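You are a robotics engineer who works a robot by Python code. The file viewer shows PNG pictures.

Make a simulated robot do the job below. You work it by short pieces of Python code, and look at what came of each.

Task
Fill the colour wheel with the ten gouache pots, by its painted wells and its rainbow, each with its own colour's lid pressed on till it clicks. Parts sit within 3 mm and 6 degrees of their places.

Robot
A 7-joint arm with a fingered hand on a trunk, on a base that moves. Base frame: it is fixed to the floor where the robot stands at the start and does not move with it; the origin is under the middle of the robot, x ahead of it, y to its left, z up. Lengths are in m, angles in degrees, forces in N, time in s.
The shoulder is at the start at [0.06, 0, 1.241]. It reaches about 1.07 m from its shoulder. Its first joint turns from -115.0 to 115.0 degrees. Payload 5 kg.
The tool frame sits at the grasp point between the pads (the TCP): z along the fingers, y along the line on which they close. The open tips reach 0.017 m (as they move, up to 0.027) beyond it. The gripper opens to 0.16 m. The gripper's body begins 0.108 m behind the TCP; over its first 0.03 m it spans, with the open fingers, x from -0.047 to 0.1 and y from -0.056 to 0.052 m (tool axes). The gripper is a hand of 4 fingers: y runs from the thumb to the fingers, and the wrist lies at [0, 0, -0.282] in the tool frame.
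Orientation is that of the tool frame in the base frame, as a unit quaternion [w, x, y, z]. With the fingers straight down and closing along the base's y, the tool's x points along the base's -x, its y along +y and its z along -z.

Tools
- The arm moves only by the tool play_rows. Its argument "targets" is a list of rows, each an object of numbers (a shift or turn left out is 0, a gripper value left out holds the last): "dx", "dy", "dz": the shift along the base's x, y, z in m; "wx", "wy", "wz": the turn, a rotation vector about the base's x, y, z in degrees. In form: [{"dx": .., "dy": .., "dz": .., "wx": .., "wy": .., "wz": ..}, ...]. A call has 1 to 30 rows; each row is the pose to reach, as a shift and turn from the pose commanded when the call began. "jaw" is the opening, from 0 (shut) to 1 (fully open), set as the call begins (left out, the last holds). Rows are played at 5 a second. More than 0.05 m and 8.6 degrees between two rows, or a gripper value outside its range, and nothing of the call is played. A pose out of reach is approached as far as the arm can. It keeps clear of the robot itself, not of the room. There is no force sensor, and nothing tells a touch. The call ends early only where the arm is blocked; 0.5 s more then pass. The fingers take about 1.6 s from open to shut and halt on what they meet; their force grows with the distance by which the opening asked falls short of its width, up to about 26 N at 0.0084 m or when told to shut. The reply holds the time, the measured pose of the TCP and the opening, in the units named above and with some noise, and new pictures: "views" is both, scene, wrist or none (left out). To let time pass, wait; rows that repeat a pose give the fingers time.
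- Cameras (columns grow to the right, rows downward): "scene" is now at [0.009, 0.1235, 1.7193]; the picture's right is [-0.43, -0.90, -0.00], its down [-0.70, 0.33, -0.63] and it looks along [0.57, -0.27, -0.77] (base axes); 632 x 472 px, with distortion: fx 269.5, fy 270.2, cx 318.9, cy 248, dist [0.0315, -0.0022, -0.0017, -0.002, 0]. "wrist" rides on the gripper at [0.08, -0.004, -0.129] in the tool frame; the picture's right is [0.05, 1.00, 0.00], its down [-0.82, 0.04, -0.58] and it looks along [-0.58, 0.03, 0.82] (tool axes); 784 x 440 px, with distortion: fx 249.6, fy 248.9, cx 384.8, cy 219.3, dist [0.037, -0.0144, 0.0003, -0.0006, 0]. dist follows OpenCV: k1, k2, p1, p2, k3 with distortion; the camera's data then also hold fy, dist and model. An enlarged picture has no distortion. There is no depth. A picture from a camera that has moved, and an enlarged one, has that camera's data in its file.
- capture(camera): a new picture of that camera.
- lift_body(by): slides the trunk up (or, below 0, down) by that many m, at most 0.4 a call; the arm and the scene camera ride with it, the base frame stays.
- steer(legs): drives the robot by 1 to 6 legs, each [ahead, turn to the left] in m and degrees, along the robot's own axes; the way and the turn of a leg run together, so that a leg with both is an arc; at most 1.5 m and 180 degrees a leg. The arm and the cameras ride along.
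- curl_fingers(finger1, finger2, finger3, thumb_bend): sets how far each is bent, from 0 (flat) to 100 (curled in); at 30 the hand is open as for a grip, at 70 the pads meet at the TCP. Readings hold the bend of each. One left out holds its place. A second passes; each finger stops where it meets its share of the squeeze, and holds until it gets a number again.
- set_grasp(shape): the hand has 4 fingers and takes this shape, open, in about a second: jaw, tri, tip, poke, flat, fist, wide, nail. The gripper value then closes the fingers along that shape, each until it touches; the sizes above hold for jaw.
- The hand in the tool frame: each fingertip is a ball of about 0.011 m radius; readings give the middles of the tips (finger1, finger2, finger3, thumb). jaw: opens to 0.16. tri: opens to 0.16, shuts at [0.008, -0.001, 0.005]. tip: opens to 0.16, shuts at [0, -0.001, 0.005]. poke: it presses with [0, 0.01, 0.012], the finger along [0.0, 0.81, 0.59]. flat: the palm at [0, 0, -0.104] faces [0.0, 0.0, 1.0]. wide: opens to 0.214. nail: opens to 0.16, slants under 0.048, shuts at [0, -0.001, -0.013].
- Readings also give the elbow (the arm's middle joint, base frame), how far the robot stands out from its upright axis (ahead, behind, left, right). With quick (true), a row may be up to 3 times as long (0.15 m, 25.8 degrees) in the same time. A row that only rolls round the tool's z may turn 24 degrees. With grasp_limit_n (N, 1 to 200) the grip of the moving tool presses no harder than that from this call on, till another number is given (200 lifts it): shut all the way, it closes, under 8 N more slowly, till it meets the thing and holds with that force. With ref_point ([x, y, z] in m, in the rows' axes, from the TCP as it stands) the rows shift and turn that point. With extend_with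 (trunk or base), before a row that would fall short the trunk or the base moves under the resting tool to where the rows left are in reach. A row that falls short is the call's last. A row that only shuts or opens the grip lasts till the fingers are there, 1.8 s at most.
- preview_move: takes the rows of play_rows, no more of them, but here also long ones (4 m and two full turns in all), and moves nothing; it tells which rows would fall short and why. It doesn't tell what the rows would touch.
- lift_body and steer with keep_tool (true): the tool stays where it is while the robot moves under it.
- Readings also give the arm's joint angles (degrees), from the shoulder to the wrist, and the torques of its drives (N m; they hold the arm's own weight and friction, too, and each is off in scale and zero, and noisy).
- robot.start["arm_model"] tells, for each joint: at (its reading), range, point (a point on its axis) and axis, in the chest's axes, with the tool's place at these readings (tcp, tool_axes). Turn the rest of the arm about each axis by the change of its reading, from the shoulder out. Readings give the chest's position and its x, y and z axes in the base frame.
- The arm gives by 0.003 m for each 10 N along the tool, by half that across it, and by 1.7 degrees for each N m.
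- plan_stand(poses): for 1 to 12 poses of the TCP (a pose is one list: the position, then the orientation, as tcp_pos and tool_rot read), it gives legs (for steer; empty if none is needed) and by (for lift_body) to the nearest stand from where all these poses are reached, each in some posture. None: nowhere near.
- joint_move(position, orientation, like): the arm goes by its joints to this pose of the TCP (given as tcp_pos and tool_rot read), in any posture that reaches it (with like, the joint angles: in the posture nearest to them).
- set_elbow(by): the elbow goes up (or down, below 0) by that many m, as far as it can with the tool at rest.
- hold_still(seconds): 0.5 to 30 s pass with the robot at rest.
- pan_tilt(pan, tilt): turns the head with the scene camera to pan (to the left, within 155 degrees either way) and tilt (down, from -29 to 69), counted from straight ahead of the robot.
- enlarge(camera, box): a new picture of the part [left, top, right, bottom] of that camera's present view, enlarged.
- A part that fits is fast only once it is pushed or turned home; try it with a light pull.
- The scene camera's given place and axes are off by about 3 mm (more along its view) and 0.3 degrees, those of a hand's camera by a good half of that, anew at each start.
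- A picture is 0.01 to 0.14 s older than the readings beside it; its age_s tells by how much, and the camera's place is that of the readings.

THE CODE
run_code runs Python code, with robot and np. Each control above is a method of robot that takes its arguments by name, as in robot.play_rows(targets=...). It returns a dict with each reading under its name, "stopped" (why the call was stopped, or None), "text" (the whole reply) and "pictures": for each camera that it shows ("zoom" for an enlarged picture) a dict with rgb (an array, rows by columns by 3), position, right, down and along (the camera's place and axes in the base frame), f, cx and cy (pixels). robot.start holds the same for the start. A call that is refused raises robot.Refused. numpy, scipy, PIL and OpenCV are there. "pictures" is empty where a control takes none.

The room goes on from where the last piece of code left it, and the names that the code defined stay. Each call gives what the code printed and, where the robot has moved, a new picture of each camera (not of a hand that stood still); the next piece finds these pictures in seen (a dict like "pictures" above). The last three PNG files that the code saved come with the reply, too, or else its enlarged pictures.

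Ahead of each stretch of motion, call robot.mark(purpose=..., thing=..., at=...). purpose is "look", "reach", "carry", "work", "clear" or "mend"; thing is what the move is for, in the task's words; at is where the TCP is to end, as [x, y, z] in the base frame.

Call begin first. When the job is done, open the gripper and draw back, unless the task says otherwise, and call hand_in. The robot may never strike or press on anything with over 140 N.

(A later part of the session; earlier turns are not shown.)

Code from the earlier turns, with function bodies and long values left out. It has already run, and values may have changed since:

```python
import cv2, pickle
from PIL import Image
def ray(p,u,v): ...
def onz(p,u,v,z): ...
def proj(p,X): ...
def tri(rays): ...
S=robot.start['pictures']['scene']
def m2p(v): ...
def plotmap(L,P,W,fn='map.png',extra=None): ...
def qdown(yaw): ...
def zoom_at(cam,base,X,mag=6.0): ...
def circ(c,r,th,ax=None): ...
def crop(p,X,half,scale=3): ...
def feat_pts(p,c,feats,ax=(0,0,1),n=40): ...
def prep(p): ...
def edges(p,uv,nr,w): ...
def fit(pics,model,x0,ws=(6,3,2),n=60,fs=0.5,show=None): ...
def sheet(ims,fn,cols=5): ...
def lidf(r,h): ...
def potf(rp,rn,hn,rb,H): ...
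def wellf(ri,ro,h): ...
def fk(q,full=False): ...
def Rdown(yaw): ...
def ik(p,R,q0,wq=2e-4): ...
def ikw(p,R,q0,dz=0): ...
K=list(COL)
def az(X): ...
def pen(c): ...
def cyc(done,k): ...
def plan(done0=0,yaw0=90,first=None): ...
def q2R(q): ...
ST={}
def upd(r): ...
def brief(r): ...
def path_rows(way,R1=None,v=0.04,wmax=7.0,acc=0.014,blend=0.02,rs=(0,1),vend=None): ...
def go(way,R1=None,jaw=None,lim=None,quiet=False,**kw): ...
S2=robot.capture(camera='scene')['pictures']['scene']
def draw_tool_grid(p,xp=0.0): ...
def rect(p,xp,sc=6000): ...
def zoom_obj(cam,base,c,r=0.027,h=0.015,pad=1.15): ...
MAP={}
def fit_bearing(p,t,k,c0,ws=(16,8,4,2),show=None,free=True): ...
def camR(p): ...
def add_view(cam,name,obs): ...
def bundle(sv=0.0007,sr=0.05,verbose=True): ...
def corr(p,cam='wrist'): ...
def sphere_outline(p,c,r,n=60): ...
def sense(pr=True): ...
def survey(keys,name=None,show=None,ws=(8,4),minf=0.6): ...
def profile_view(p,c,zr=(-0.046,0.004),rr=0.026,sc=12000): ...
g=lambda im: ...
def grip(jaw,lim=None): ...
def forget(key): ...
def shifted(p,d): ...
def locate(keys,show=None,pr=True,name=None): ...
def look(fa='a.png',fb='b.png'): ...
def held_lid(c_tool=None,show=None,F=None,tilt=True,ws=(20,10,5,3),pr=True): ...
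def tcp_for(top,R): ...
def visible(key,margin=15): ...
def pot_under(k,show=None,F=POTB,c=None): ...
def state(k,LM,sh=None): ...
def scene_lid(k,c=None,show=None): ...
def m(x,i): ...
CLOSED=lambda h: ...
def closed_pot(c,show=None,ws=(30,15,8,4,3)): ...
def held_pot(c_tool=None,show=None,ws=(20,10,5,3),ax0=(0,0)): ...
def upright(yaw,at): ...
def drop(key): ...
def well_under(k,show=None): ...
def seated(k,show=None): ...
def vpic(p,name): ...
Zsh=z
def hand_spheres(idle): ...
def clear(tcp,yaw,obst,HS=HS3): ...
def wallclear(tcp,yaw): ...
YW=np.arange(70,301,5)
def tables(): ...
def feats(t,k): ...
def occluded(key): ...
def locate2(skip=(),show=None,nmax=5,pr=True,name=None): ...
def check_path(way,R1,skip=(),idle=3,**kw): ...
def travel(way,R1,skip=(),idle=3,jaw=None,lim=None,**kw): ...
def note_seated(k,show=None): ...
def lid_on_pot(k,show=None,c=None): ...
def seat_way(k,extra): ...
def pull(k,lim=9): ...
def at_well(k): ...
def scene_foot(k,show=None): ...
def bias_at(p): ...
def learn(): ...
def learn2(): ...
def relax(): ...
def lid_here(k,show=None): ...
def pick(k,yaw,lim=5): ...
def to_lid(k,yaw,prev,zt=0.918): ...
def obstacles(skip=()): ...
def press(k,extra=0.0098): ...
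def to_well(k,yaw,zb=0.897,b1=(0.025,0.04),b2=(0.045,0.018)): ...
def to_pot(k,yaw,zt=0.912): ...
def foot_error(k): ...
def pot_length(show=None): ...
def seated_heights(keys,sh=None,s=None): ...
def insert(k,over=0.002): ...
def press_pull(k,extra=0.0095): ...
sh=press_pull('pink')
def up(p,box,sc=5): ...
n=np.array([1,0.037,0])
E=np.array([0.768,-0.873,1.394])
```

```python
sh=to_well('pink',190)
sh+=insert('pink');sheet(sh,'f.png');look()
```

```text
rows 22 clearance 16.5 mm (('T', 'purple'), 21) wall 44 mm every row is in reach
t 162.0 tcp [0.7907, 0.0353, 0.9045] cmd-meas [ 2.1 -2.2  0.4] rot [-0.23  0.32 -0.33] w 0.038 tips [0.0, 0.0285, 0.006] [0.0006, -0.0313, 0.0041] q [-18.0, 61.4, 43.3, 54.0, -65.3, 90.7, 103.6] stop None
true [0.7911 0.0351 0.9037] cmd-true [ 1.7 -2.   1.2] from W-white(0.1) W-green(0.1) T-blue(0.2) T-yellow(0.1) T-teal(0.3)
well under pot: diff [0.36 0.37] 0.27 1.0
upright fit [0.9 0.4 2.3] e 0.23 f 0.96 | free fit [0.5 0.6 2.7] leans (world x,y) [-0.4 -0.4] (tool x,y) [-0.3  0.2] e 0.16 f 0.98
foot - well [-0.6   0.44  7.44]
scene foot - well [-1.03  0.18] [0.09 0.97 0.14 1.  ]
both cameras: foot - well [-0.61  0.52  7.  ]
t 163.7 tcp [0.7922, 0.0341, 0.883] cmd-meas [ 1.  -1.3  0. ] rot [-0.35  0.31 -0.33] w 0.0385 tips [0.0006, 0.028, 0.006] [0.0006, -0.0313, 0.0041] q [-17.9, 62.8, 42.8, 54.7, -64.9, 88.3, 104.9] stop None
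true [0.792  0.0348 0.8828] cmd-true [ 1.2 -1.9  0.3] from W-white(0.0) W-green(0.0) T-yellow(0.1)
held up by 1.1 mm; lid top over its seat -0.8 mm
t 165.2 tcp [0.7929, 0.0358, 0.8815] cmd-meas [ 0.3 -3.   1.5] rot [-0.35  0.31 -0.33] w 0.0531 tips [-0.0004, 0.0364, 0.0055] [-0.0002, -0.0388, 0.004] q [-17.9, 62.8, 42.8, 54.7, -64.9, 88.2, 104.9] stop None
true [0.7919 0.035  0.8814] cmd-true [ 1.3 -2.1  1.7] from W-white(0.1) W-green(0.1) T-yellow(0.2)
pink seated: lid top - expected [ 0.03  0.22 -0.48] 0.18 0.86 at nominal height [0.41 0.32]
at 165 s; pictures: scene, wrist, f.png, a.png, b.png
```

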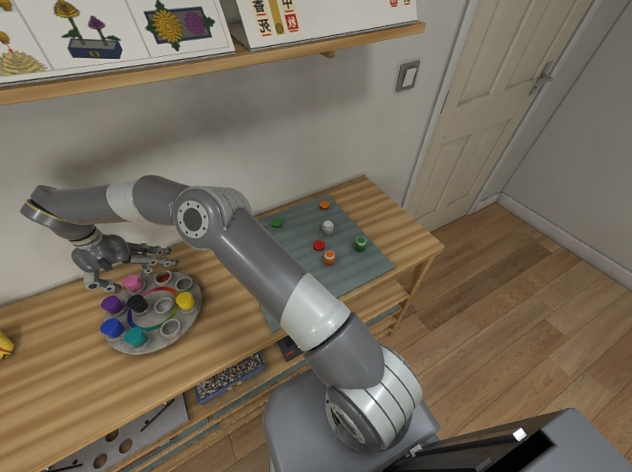

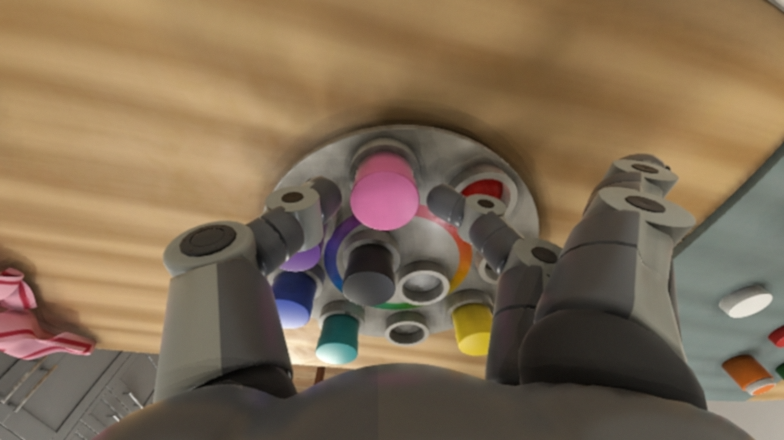

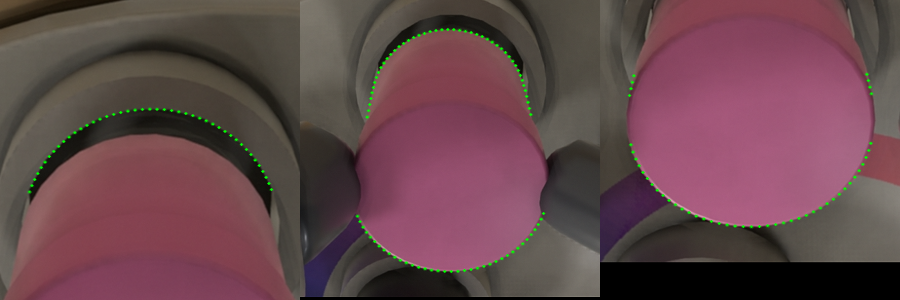

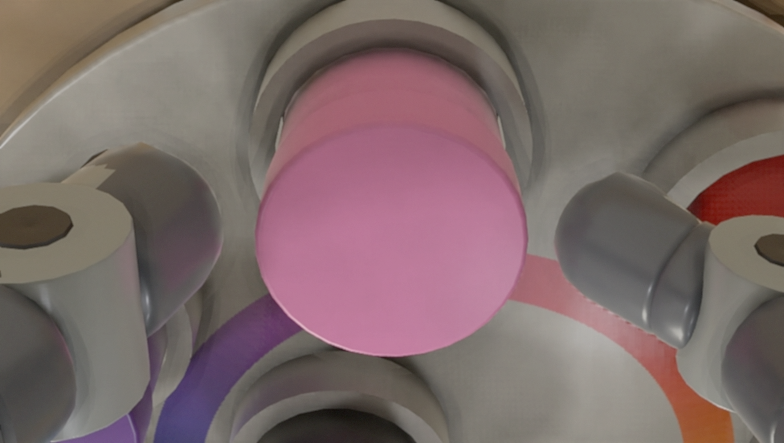

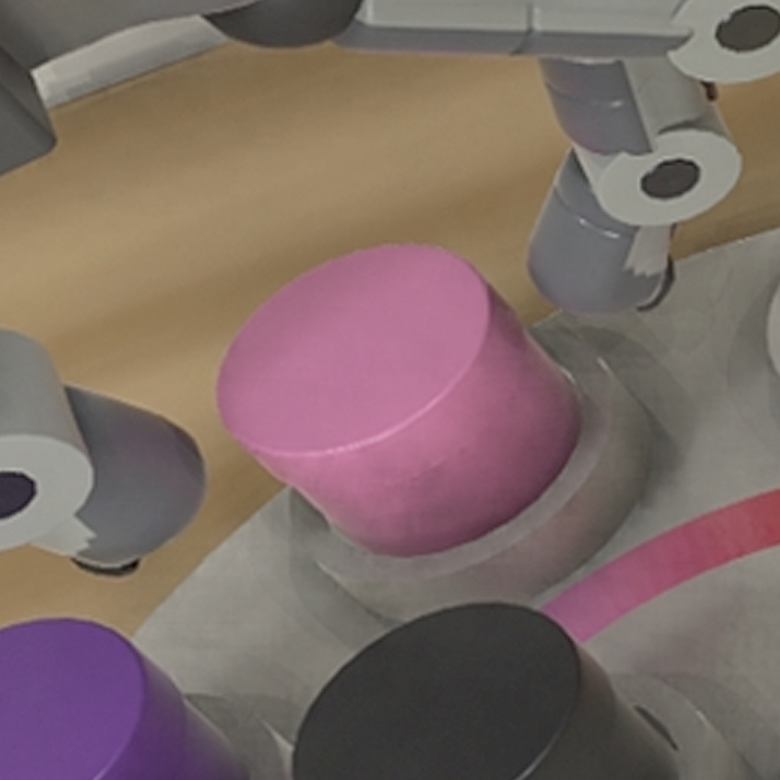

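```python
to_lid('white',190,'pink')
sh=pick('white',190)
assert 0.035<ST['r']['gripper_width']<0.041 and ST['lid'][2]<0.009
sh+=to_pot('white',190);sheet(sh,'f.png',3);look()
```

```text
rows 19 clearance 10.4 mm (('T', 'purple'), 0) wall 43 mm every row is in reach
t 169.4 tcp [0.7298, -0.3972, 0.8592] cmd-meas [ 0.6 -1.   1. ] rot [-0.11 -0.01 -0.21] w 0.0535 tips [-0.0004, 0.0364, 0.0055] [-0.0002, -0.0388, 0.004] q [37.1, 42.2, 48.5, 104.6, -56.0, 60.8, 91.6] stop None
true [ 0.7291 -0.3966  0.8591] cmd-true [ 1.3 -1.6  1.1] from L-white(0.0)
lid diff [ 0.02 -0.02] 0.2 0.95
true [ 0.7304 -0.3965  0.8468] cmd-true [ 0.2 -1.8  0.5] from L-white(0.0)
lid diff [-0.   -0.01] 0.21 0.95
lid off the pinch [-0.9  0.2  7.9]
t 172.1 tcp [0.7303, -0.3971, 0.8489] cmd-meas [ 0.3 -1.2 -1.6] rot [-0.11 -0.01 -0.1 ] w 0.0385 tips [-0.0003, 0.0288, 0.0052] [-0.0004, -0.0323, 0.004] q [36.4, 43.3, 47.5, 104.6, -56.5, 59.4, 92.6] stop None
level fit [-0.  -0.2  8.3] e 0.22 f 0.99 | tilt fit [-0.  -0.2  8.1] axis leans to tool x,y [-0.6 -0. ] e 0.20 f 0.99
rows 16 clearance 11.8 mm (('L', 'red'), 0) wall 122 mm every row is in reach
t 175.6 tcp [0.7383, -0.6047, 0.8997] cmd-meas [ 1.1 -0.8 -0.3] rot [-0.1  -0.12 -0.1 ] w 0.0376 tips [-0.0003, 0.0288, 0.0052] [-0.0005, -0.0309, 0.0039] q [53.3, 44.3, 47.2, 91.9, -55.7, 70.7, 62.9] stop None
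true [ 0.7384 -0.6046  0.8985] cmd-true [ 1.  -0.9  1. ] from P-green(0.2) P-orange(0.2)
level fit [ 0.1 -0.2  8.6] e 0.22 f 0.99 | tilt fit [ 0.1 -0.3  8.5] axis leans to tool x,y [-0.5 -0.8] e 0.18 f 0.96
pot under lid: diff [-0.11  0.29] 0.32 0.97
lid - pot [-0.25 -0.7  20.75]
at 176 s; pictures: scene, wrist, f.png, a.png, b.png
```

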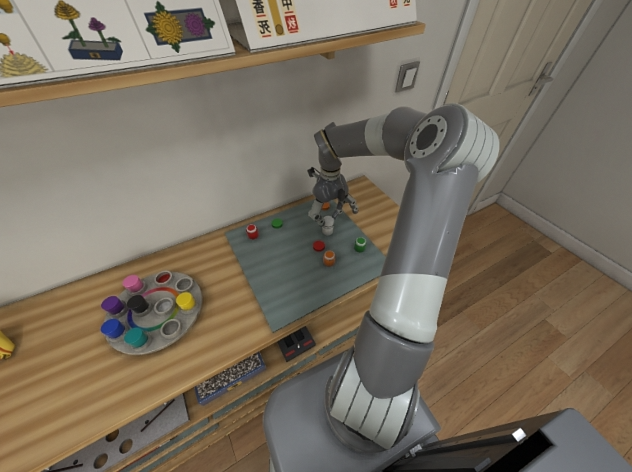

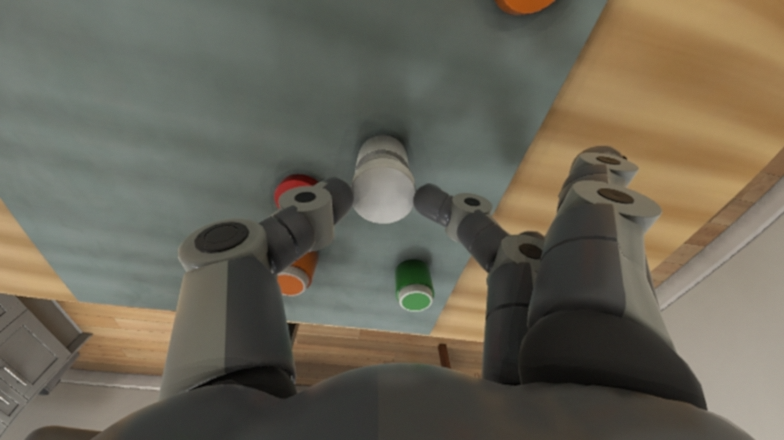

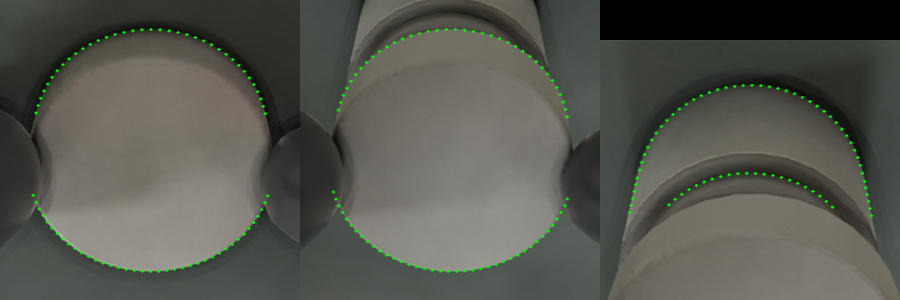

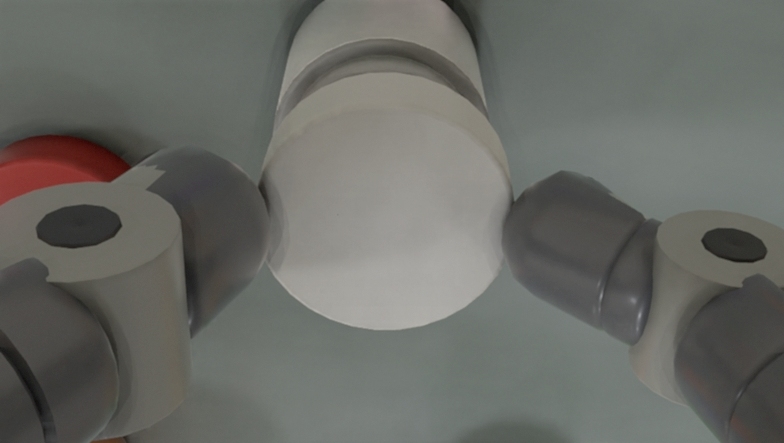

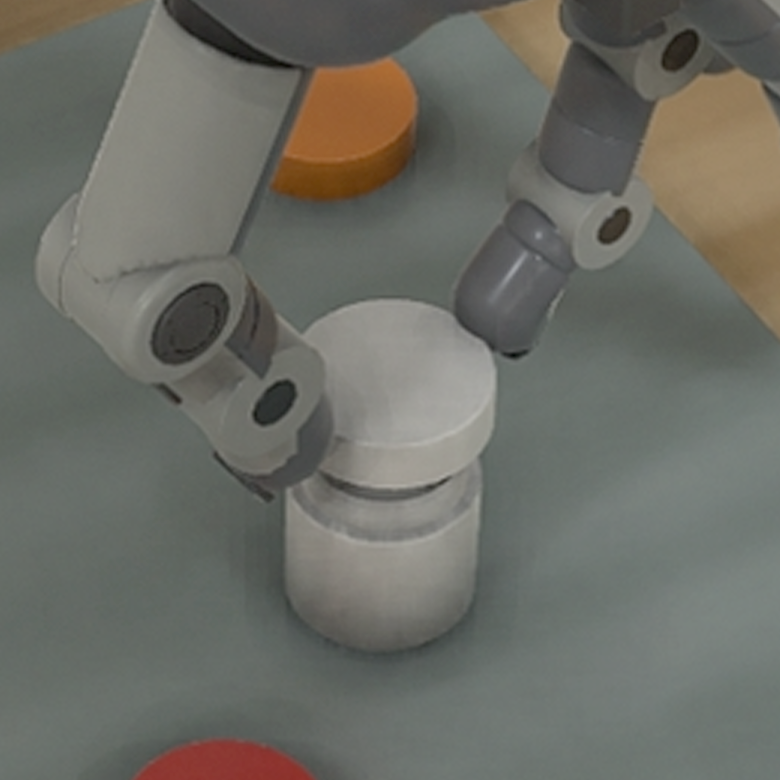

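```python
sh=press_pull('white',0.0105);sheet(sh,'f.png',4);look()
```

```text
t 177.8 tcp [0.7392, -0.604, 0.8707] cmd-meas [ 0.3 -1.2  1.1] rot [-0.1  -0.12 -0.1 ] w 0.0381 tips [-0.0005, 0.0279, 0.005] [-0.0005, -0.0309, 0.0039] q [52.4, 46.3, 45.5, 92.7, -56.1, 67.5, 64.9] stop None
true [ 0.7388 -0.605   0.8706] cmd-true [ 0.6 -0.2  1.2] from P-green(0.0)
pot moved [-0.19 -1.17] (0.27 0.98) lid free fit [0.41 0.09 4.46] lid height 3.95 (0.14 1.00) in tool [-0.2  0.1 -2.6]
scene: lid top over pot top 3.14 mm 0.16 0.89 0.04 1.0
t 179.0 tcp [0.7393, -0.6044, 0.8858] cmd-meas [ 0.2 -0.8  1. ] rot [ 0.    0.   -0.21] w 0.0348 tips [0.0001, 0.028, 0.0052] [-0.0002, -0.0302, 0.0047] q [53.1, 45.4, 47.0, 92.4, -56.5, 69.3, 64.3] stop None
true [ 0.739  -0.6029  0.8853] cmd-true [ 0.4 -2.3  1.5] from P-green(0.1)
upright fit [ 0.3 -0.5 -2.5] e 0.67 f 0.57 | free fit [-0.3  0.8 -2. ] leans (world x,y) [-0.2 -2.1] (tool x,y) [-0.6  2. ] e 0.15 f 0.99
length 43.97 mm lean [-0.02 -2.03] 0.12 0.99
at 179 s; pictures: scene, wrist, f.png, a.png, b.png
```

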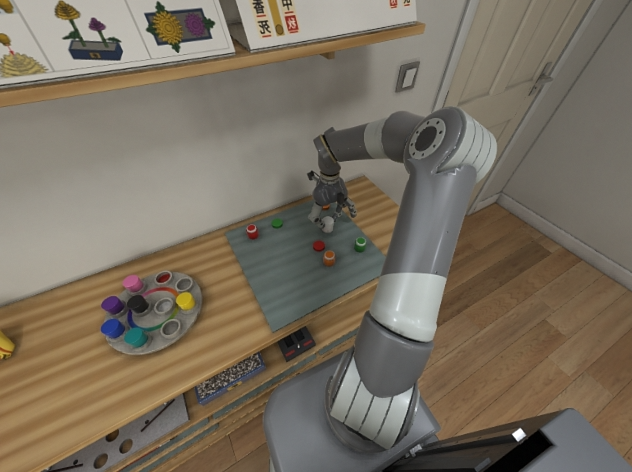

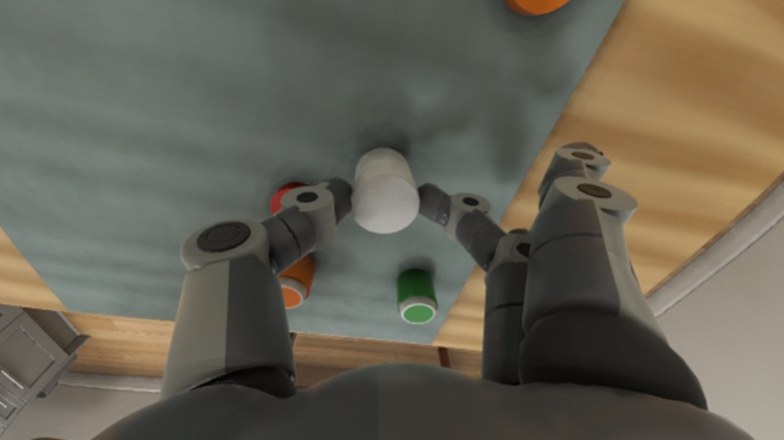

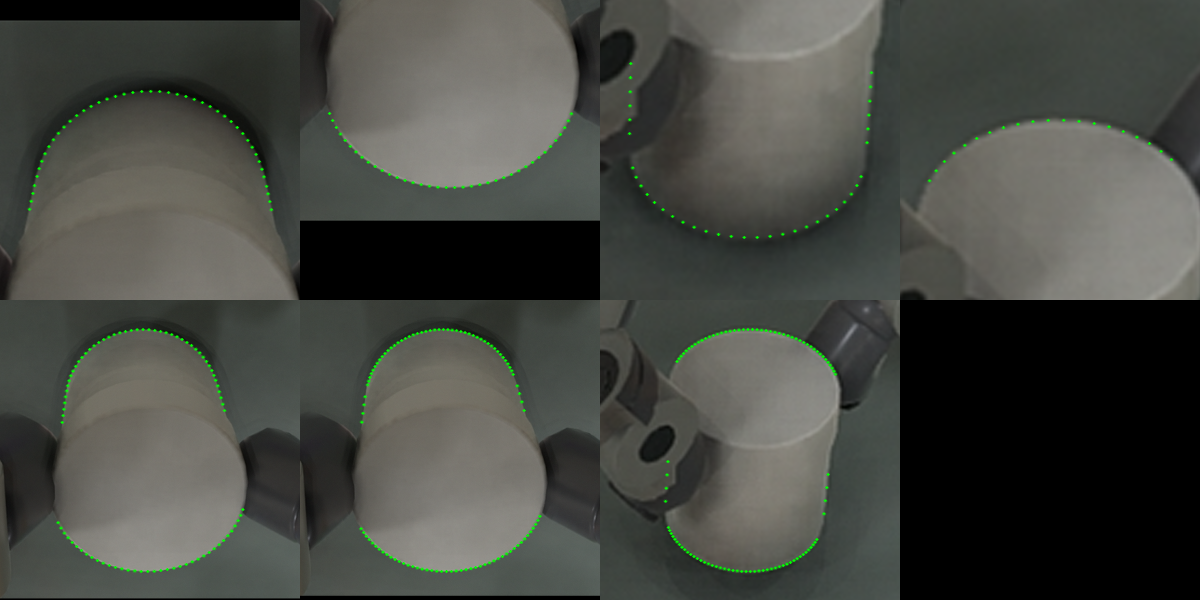

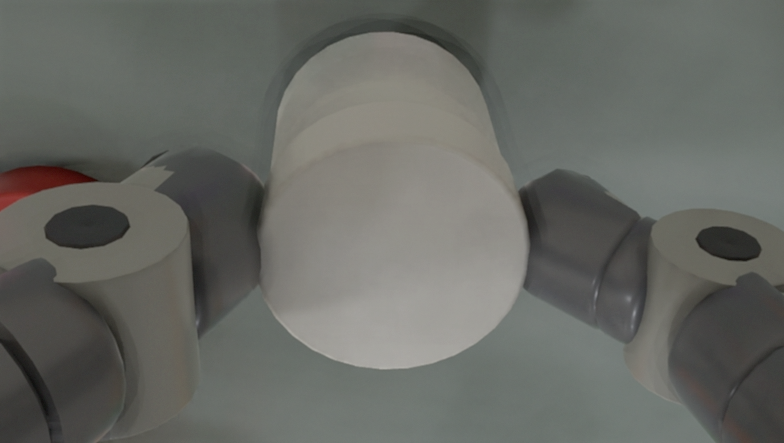

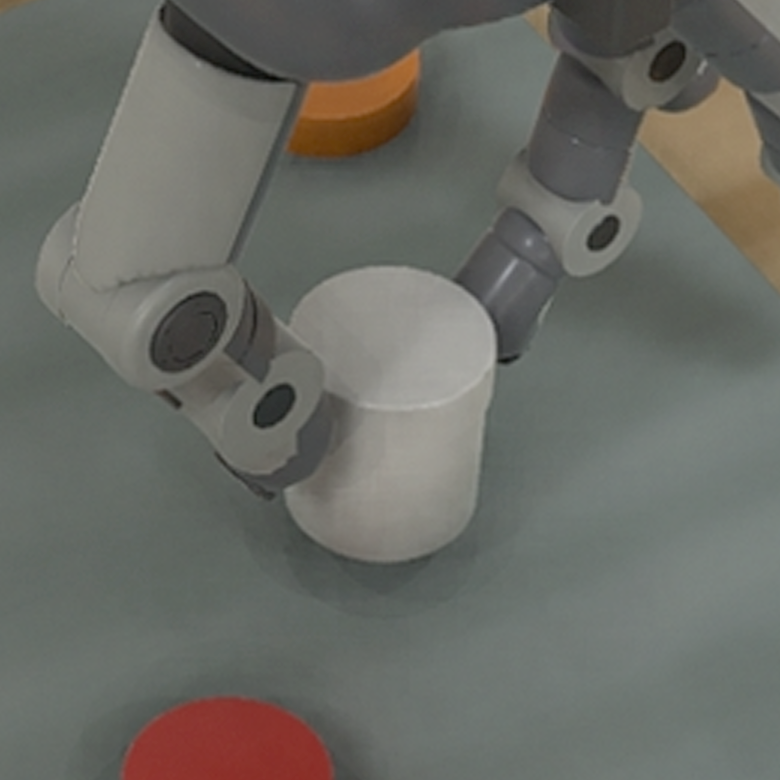

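```python
sh=to_well('white',205);sheet(sh,'f.png');look()
print('clearance at the seat, open pinch',[(o[4],round(1000*clear(np.r_[MAP['W','white'][:2],0.878],205,[o[:4]]))) for o in obstacles() if o[4][0]=='T'])
```

```text
rows 24 clearance 12.8 mm (('T', 'yellow'), 19) wall 122 mm every row is in reach
t 184.2 tcp [0.6885, -0.0276, 0.8991] cmd-meas [-0.6 -2.1  1.3] rot [-0.27 -0.32 -0.06] w 0.0348 tips [-0.0003, 0.027, 0.0071] [-0.0002, -0.0302, 0.0047] q [-4.6, 48.4, 50.8, 87.8, -63.0, 76.8, 106.2] stop None
true [ 0.6872 -0.028   0.8985] cmd-true [ 0.7 -1.6  1.9] from W-orange(0.1) W-green(0.0) T-blue(0.2) W-red(0.0) T-yellow(0.1)
well under pot: diff [-0.01  0.08] 0.29 0.98
upright fit [-0.3  0.7 -1.8] e 0.37 f 0.83 | free fit [ 0.   0.9 -2.1] leans (world x,y) [ 0.6 -0.3] (tool x,y) [-0.4  2.2] e 0.21 f 0.96
foot - well [0.36 0.32 7.1 ]
clearance at the seat, open pinch [(('T', 'blue'), 44), (('T', 'purple'), 71), (('T', 'teal'), 30), (('T', 'yellow'), 19), (('T', 'pink'), 90), (('T', 'black'), 12)]
at 184 s; pictures: scene, wrist, f.png, a.png, b.png
```

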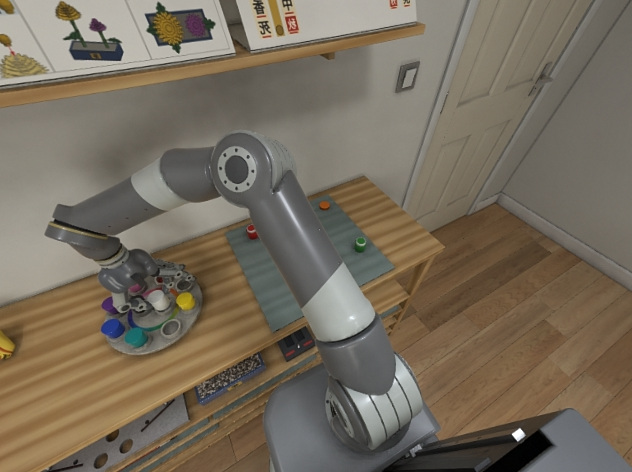

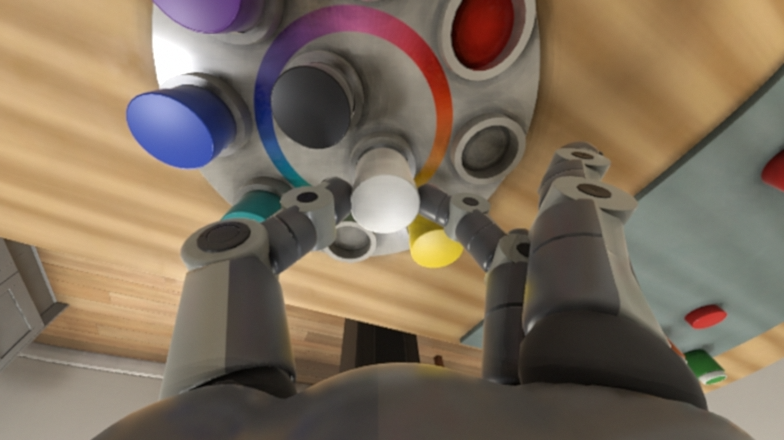

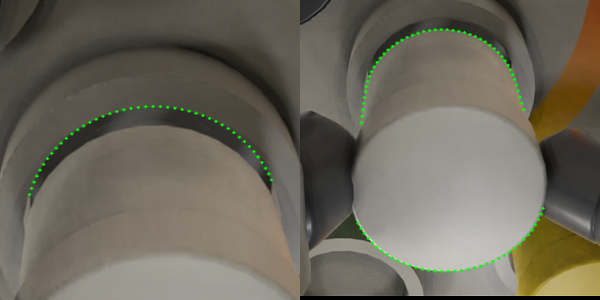

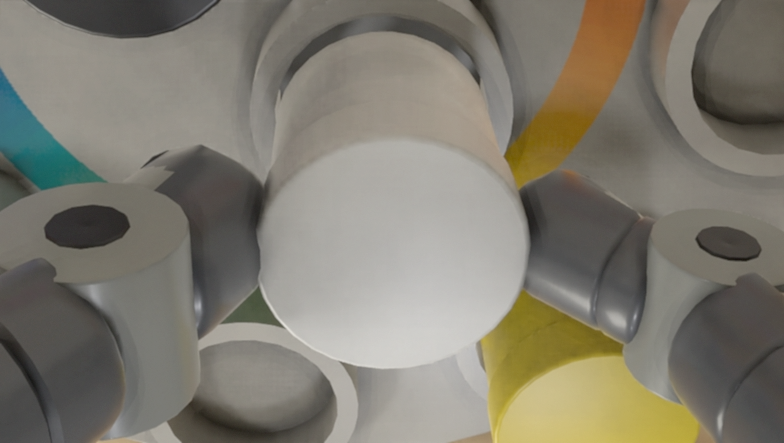

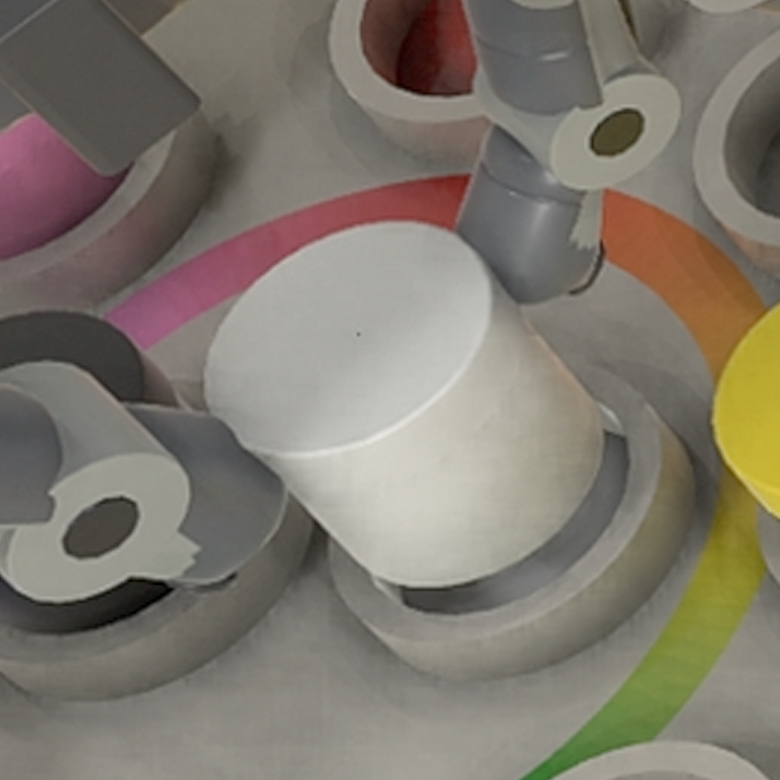

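```python
sh=insert('white',over=0.003);sheet(sh,'f.png');look()
DONE=sum(1<<K.index(k) for k in K if ('T',k) in MAP)
TB=tables()
for fs in (None,['green'],['orange']):
    c,pl=plan(DONE,205,first=fs);print(round(c),pl)
print('      ',YW[:32])
for k in ('red','green','orange'):
    for t,cs in zip('LPW',cyc(DONE,K.index(k))): print('%-6s'%k,t,np.clip(cs[:32]*1000,-99,99).round().astype(int))
```

```text
scene foot - well [0.61 0.36] [0.08 0.97 0.06 1.  ]
both cameras: foot - well [0.44 0.38 7.24]
t 185.9 tcp [0.6878, -0.0285, 0.8776] cmd-meas [-0.  -1.5 -0.6] rot [-0.18 -0.18 -0.07] w 0.0353 tips [-0.0003, 0.027, 0.0071] [-0.0002, -0.0302, 0.0047] q [-5.1, 49.9, 49.6, 88.4, -63.3, 74.3, 107.9] stop None
true [ 0.6874 -0.0286  0.8778] cmd-true [ 0.4 -1.3 -0.8] from W-orange(0.0) W-green(0.1) T-blue(0.3) T-yellow(0.1)
held up by 2.5 mm; lid top over its seat -1.0 mm
t 187.4 tcp [0.69, -0.0288, 0.8774] cmd-meas [-2.2 -1.2 -0.4] rot [-0.07 -0.16 -0.07] w 0.0537 tips [0.0005, 0.0369, 0.0057] [0.0, -0.0393, 0.0039] q [-5.1, 50.0, 49.6, 88.5, -63.3, 74.2, 107.9] stop None
true [ 0.6872 -0.0284  0.8759] cmd-true [ 0.5 -1.6  1.1] from W-orange(0.1) W-green(0.1) T-blue(0.2) T-yellow(0.1)
white seated: lid top - expected [1.06 0.08 0.62] 0.16 0.92 at nominal height [ 0.59 -0.22]
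81 [('red', 185, 140, 145, 22, 11, 11), ('green', 130, 130, 145, 12, 69, 11), ('orange', 135, 135, 170, 10, 99, 13)]
81 [('green', 130, 130, 145, 12, 69, 11), ('red', 140, 140, 145, 21, 11, 11), ('orange', 135, 135, 170, 10, 99, 13)]
92 [('orange', 135, 135, 135, 10, 28, 16), ('green', 130, 130, 145, 12, 99, 11), ('red', 140, 140, 215, 99, 11, 13)]
       [ 70  75  80  85  90  95 100 105 110 115 120 125 130 135 140 145 150 155
 160 165 170 175 180 185 190 195 200 205 210 215 220 225]
red    L [-99 -99 -99 -99 -99 -99 -11  -8  -8  -6  -2  -1 -10 -12 -12  -5   3  -6
 -12 -12  -9   1  11  22  32  40  38  34  30  26  22  18]
red    P [-99 -99 -99 -99 -99 -99 -99 -99 -99  24  26  26  21  16  11   7   4   2
   1   0   0   1   3   3   2   2   3   4   0  -8 -15 -22]
red    W [-99 -99 -99 -99 -99 -99 -99 -99 -99 -99 -99 -99 -99 -99   7  11   8   5
   2   0  -1  -2  -2  -1   0   2   4   7  10  13  17  20]
green  L [-99 -99 -99 -99 -99 -99 -99 -99  14  16  17  18  12   7   3  -1  -4  -6
  -8  -8  -8  -7  -6  -5  -6  -6  -6  -4  -8 -16 -24 -30]
green  P [-99 -99 -99  93  98  94  91  87  83  80  76  72  69  65  62  59  56  53
  51  49  47  46  46  46  47  48  50  52  55  58  61  64]
green  W [-99 -99 -99 -99 -99 -99 -99 -99 -99 -99 -99 -99 -99 -99 -99  11   8   5
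   2   0  -1  -2  -2  -1   0  -5  -9 -10  -9  -6  -6  -6]
orange L [-99 -99 -99 -99 -99  18  17  17  18  19  21  21  16  10   6   2  -1  -3
  -4  -5  -5  -4  -2  -2  -3  -3  -2  -1  -5 -13 -21 -27]
orange P [-99 -99 -99 -99 -99  95  87  79  71  62  54  45  36  28  20  12   3  -6
  -8  -8  -8  -8   0  -6  -8  -8  -8  -8   0   9  17  25]
orange W [-99 -99 -99 -99 -99 -99 -99 -99 -99 -99 -99 -99 -99  16  23  29  34  35
  31  28  24  20  17  13  10   8   5   4   3   2   2   3]
at 187 s; pictures: scene, wrist, f.png, a.png, b.png
```

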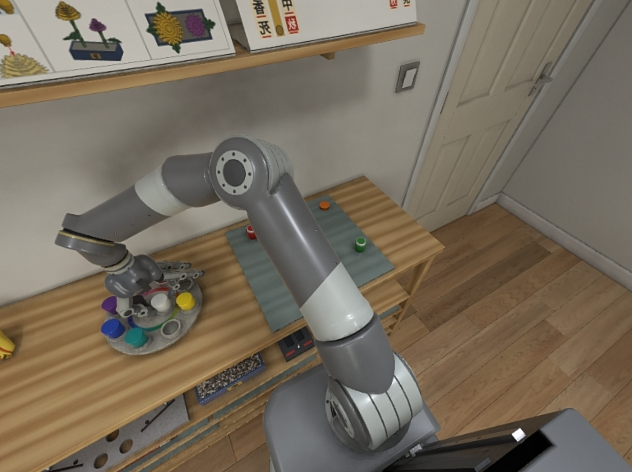

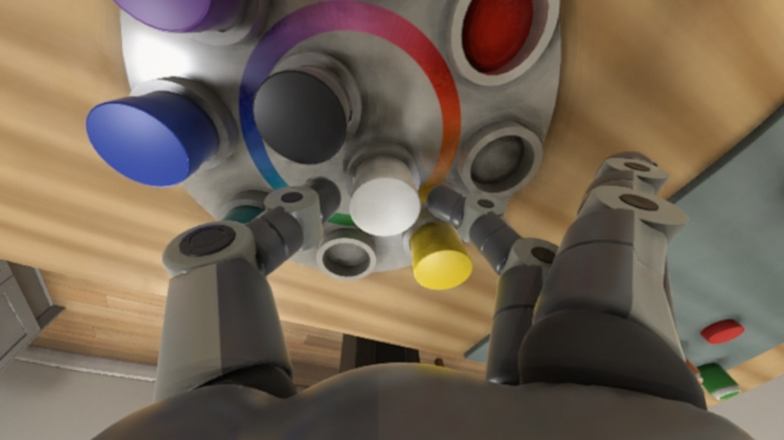

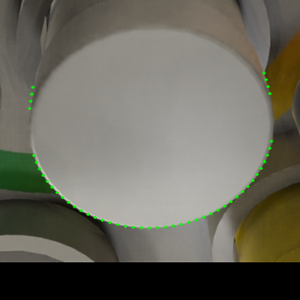

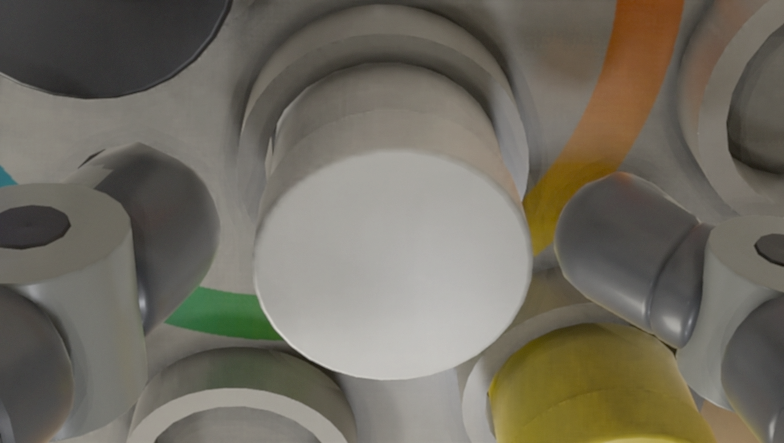

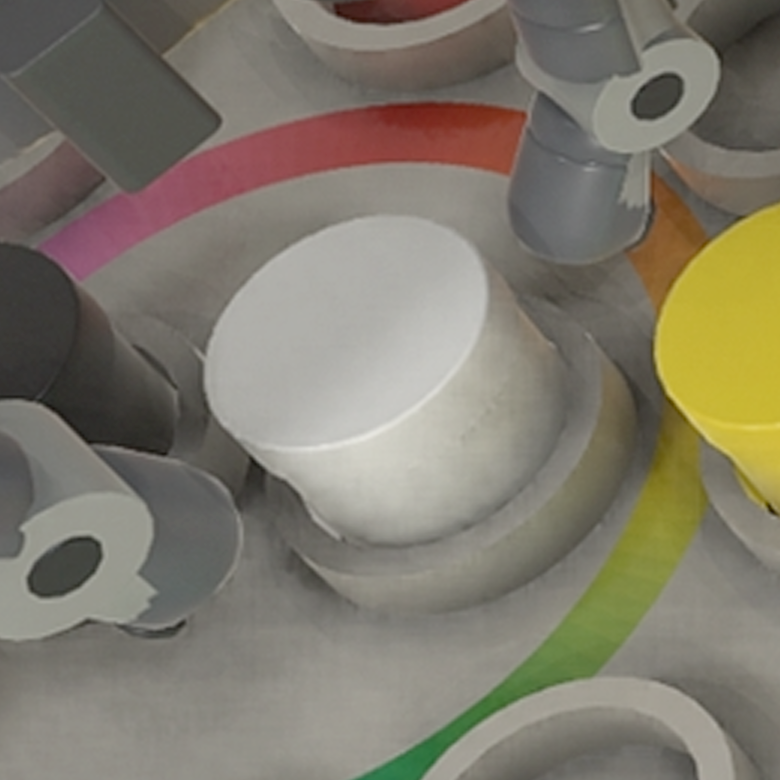

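```python
to_lid('red',187,'white')
sh=pick('red',187)
assert 0.035<ST['r']['gripper_width']<0.041 and ST['lid'][2]<0.009
sh+=to_pot('red',130);sheet(sh,'f.png',3);look()
```

```text
rows 21 clearance 11.7 mm (('T', 'black'), 0) wall 153 mm every row is in reach
t 192.0 tcp [0.6882, -0.541, 0.8603] cmd-meas [ 0.3 -1.4 -0.3] rot [ 0.02 -0.34 -0.11] w 0.0535 tips [0.0005, 0.0369, 0.0057] [0.0, -0.0393, 0.0039] q [54.3, 40.6, 48.9, 107.2, -55.3, 59.5, 79.1] stop None
true [ 0.6882 -0.5413  0.8594] cmd-true [ 0.3 -1.2  0.6] from L-red(0.1) P-orange(0.2)
lid diff [ 0.11 -0.03] 0.34 0.98
true [ 0.6876 -0.5408  0.8461] cmd-true [ 0.9 -1.6  0.9] from L-red(0.1) P-orange(0.1)
lid diff [ 0.14 -0.03] 0.42 0.97
lid off the pinch [0.5 0.4 7.3]
t 194.5 tcp [0.6885, -0.5394, 0.8468] cmd-meas [-0.  -3.   0.2] rot [ 0.02 -0.34 -0.11] w 0.0382 tips [0.0005, 0.0282, 0.0063] [-0.0004, -0.0325, 0.0039] q [53.5, 41.7, 47.7, 107.6, -55.9, 57.9, 80.4] stop None
level fit [ 0.9 -0.7  7.8] e 0.22 f 0.96 | tilt fit [ 0.9 -0.7  7.6] axis leans to tool x,y [-0.8 -0.4] e 0.19 f 1.00
rows 18 clearance 25.2 mm (('P', 'green'), 0) wall 22 mm every row is in reach
t 198.5 tcp [0.8495, -0.3513, 0.8976] cmd-meas [-1.3 -1.4  1.5] rot [-0.06  0.15 -0.46] w 0.038 tips [0.0005, 0.0282, 0.0063] [-0.0004, -0.0325, 0.0039] q [18.2, 49.2, 37.0, 76.4, -51.6, 75.6, 138.8] stop None
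true [ 0.849  -0.3515  0.8977] cmd-true [-0.8 -1.2  1.4] from L-green(0.0) W-orange(0.2)
level fit [ 1.2 -0.6  8. ] e 0.22 f 0.96 | tilt fit [ 1.1 -0.7  7.9] axis leans to tool x,y [-0.4 -1.1] e 0.21 f 0.93
pot under lid: diff [0.02 0.08] 0.2 0.96
lid - pot [ 1.56 -0.54 20.58]
at 199 s; pictures: scene, wrist, f.png, a.png, b.png
```

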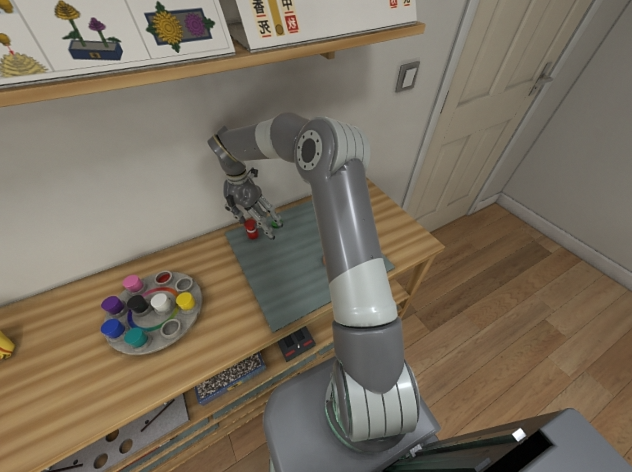

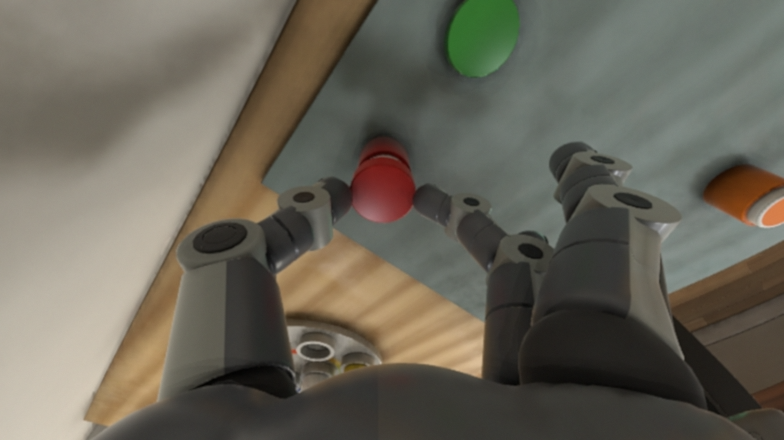

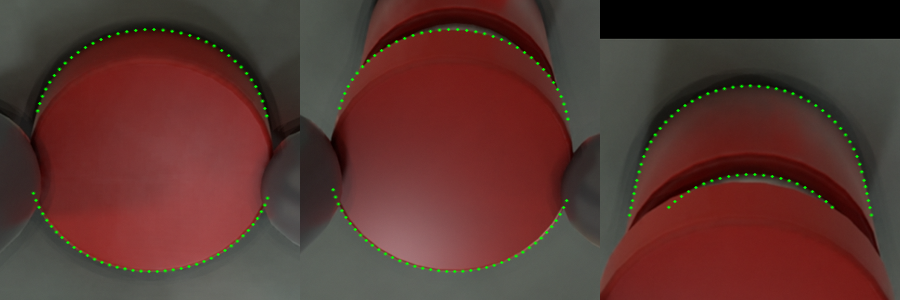

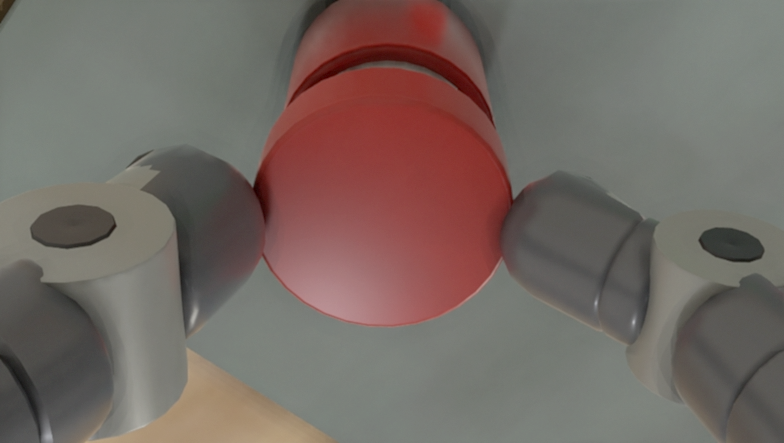

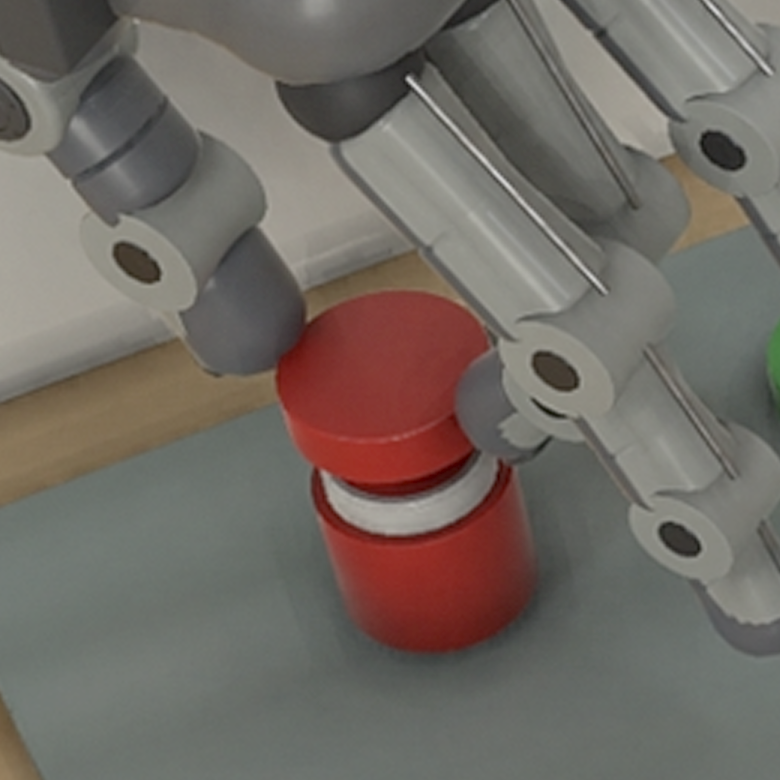

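```python
Wc=shifted(corr(ST['W']),ST['off']);print('table back edge',[onz(Wc,*uv,0.825).round(3) for uv in ((297,0),(220,150),(86,417))])
sh=press_pull('red',0.010);sheet(sh,'f.png',4);look()
```

```text
table back edge [array([ 0.954, -0.388,  0.825]), array([ 0.951, -0.266,  0.825]), array([0.916, 0.506, 0.825])]
t 200.6 tcp [0.8475, -0.35, 0.8741] cmd-meas [-0.2 -2.4 -1.5] rot [-0.11  0.3   0.05] w 0.0383 tips [0.0005, 0.0282, 0.0063] [-0.0004, -0.0325, 0.0039] q [18.6, 51.0, 37.5, 77.6, -52.6, 72.8, 141.6] stop None
true [ 0.8472 -0.3496  0.8742] cmd-true [ 0.1 -2.8 -1.6] from 
pot moved [-0.15  0.49] (0.20 1.00) lid free fit [ 0.21 -0.16  4.02] lid height 3.69 (0.24 1.00) in tool [1.9 0.  1.3]
scene: lid top over pot top 3.12 mm 0.27 0.92 0.22 0.85
t 201.9 tcp [0.8484, -0.3506, 0.8877] cmd-meas [-1.1 -1.8 -0.1] rot [-0.1   0.05  0.05] w 0.0369 tips [0.0005, 0.0282, 0.0063] [-0.0004, -0.0325, 0.0039] q [18.5, 50.0, 37.4, 77.2, -52.2, 74.3, 140.5] stop None
true [ 0.8462 -0.3501  0.886 ] cmd-true [ 1.1 -2.3  1.6] from 
upright fit [1.9 0.5 2. ] e 0.34 f 0.86 | free fit [1.9 0.2 2. ] leans (world x,y) [0.4 0.4] (tool x,y) [-0.1 -0.8] e 0.14 f 1.00
length 43.73 mm lean [-0.1   0.93] 0.17 0.93
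at 202 s; pictures: scene, wrist, f.png, a.png, b.png
```

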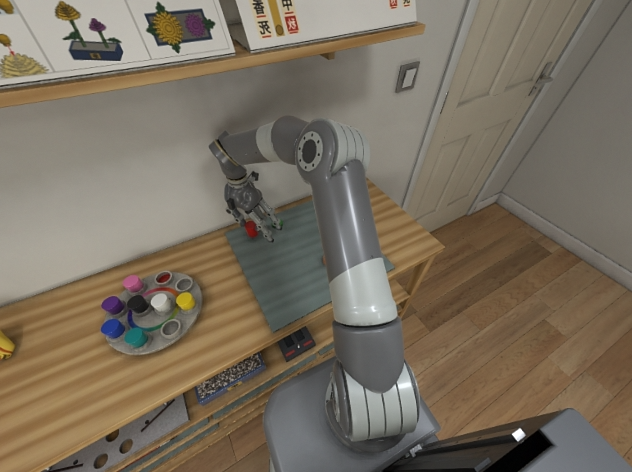

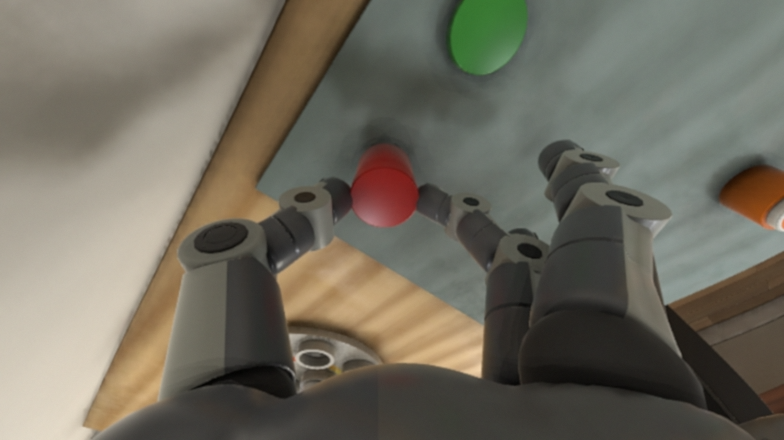

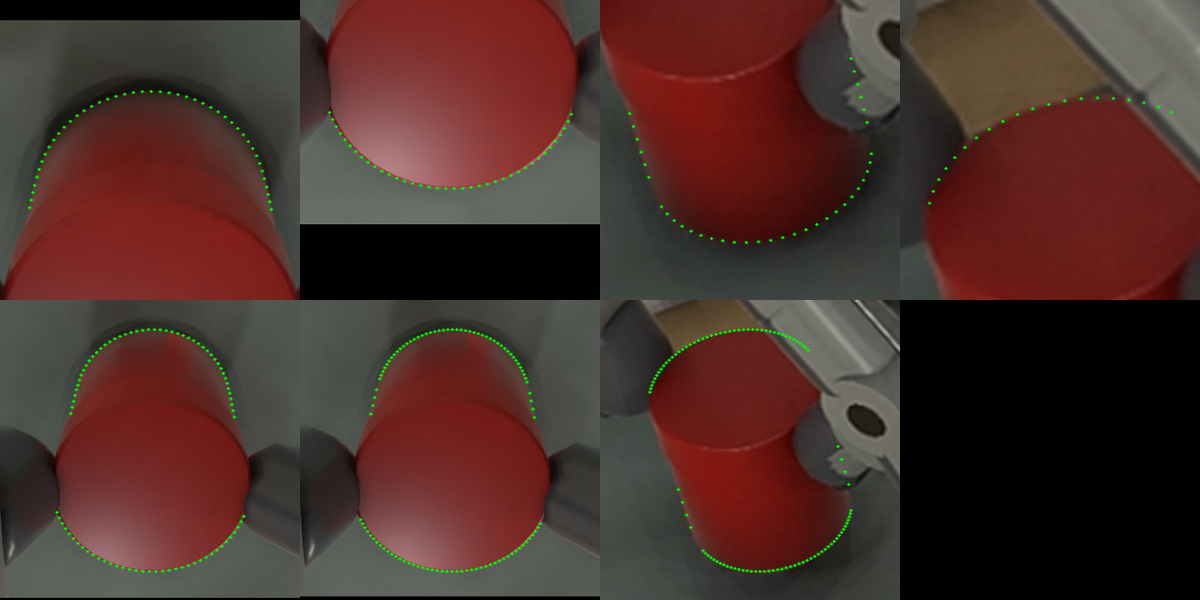

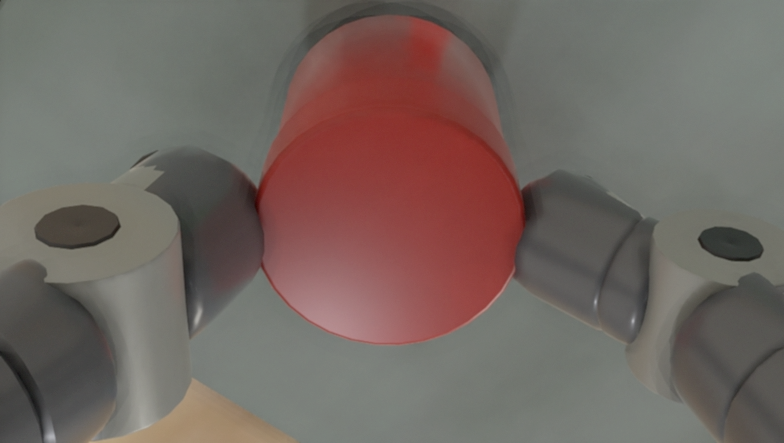

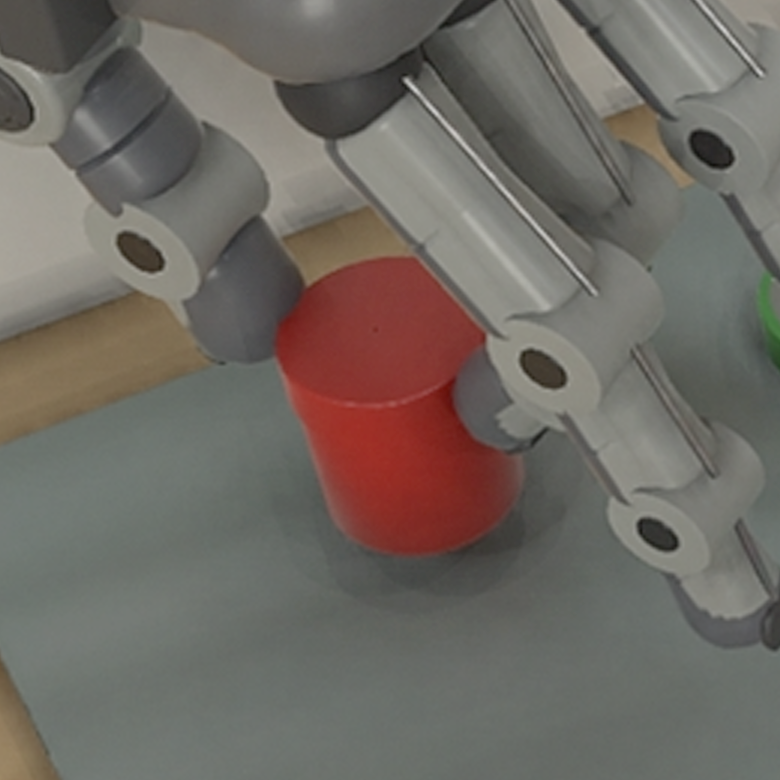

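```python
sh=to_well('red',145);sheet(sh,'f.png');look();print(ST['r']['fingertips'])
print('clearance at the seat, open pinch',[(o[4],round(1000*clear(ST['true']-[0,0,0.022],145,[o[:4]]))) for o in obstacles() if o[4][0]=='T'])
```

```text
rows 19 clearance 16.5 mm (('T', 'pink'), 18) wall 22 mm every row is in reach
t 206.1 tcp [0.7892, -0.0398, 0.9017] cmd-meas [ 0.3 -2.1  2.7] rot [-0.3   0.04  0.27] w 0.0368 tips [0.0005, 0.0282, 0.0063] [-0.0004, -0.0325, 0.0039] q [-9.2, 53.4, 40.0, 69.3, -56.0, 79.9, 149.8] stop None
true [ 0.7892 -0.0401  0.9022] cmd-true [ 0.3 -1.8  2.2] from W-green(0.1) T-white(0.1) T-purple(0.0) T-blue(0.2) T-teal(0.1)
well under pot: diff [ 0.14 -0.07] 0.28 1.0
upright fit [1.7 0.1 2.2] e 0.21 f 0.92 | free fit [1.6 0.3 2.3] leans (world x,y) [-0.3 -0.1] (tool x,y) [-0.4 -0.8] e 0.14 f 0.92
foot - well [0.53 0.54 6.27]
[[0.03, 0.0952, 0.0042], [0.0005, 0.0282, 0.0063], [-0.0302, 0.0951, 0.0038], [-0.0004, -0.0325, 0.0039]]
clearance at the seat, open pinch [(('T', 'blue'), 142), (('T', 'purple'), 83), (('T', 'teal'), 140), (('T', 'yellow'), 14), (('T', 'pink'), 10), (('T', 'white'), 41), (('T', 'black'), 71)]
at 206 s; pictures: scene, wrist, f.png, a.png, b.png
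```

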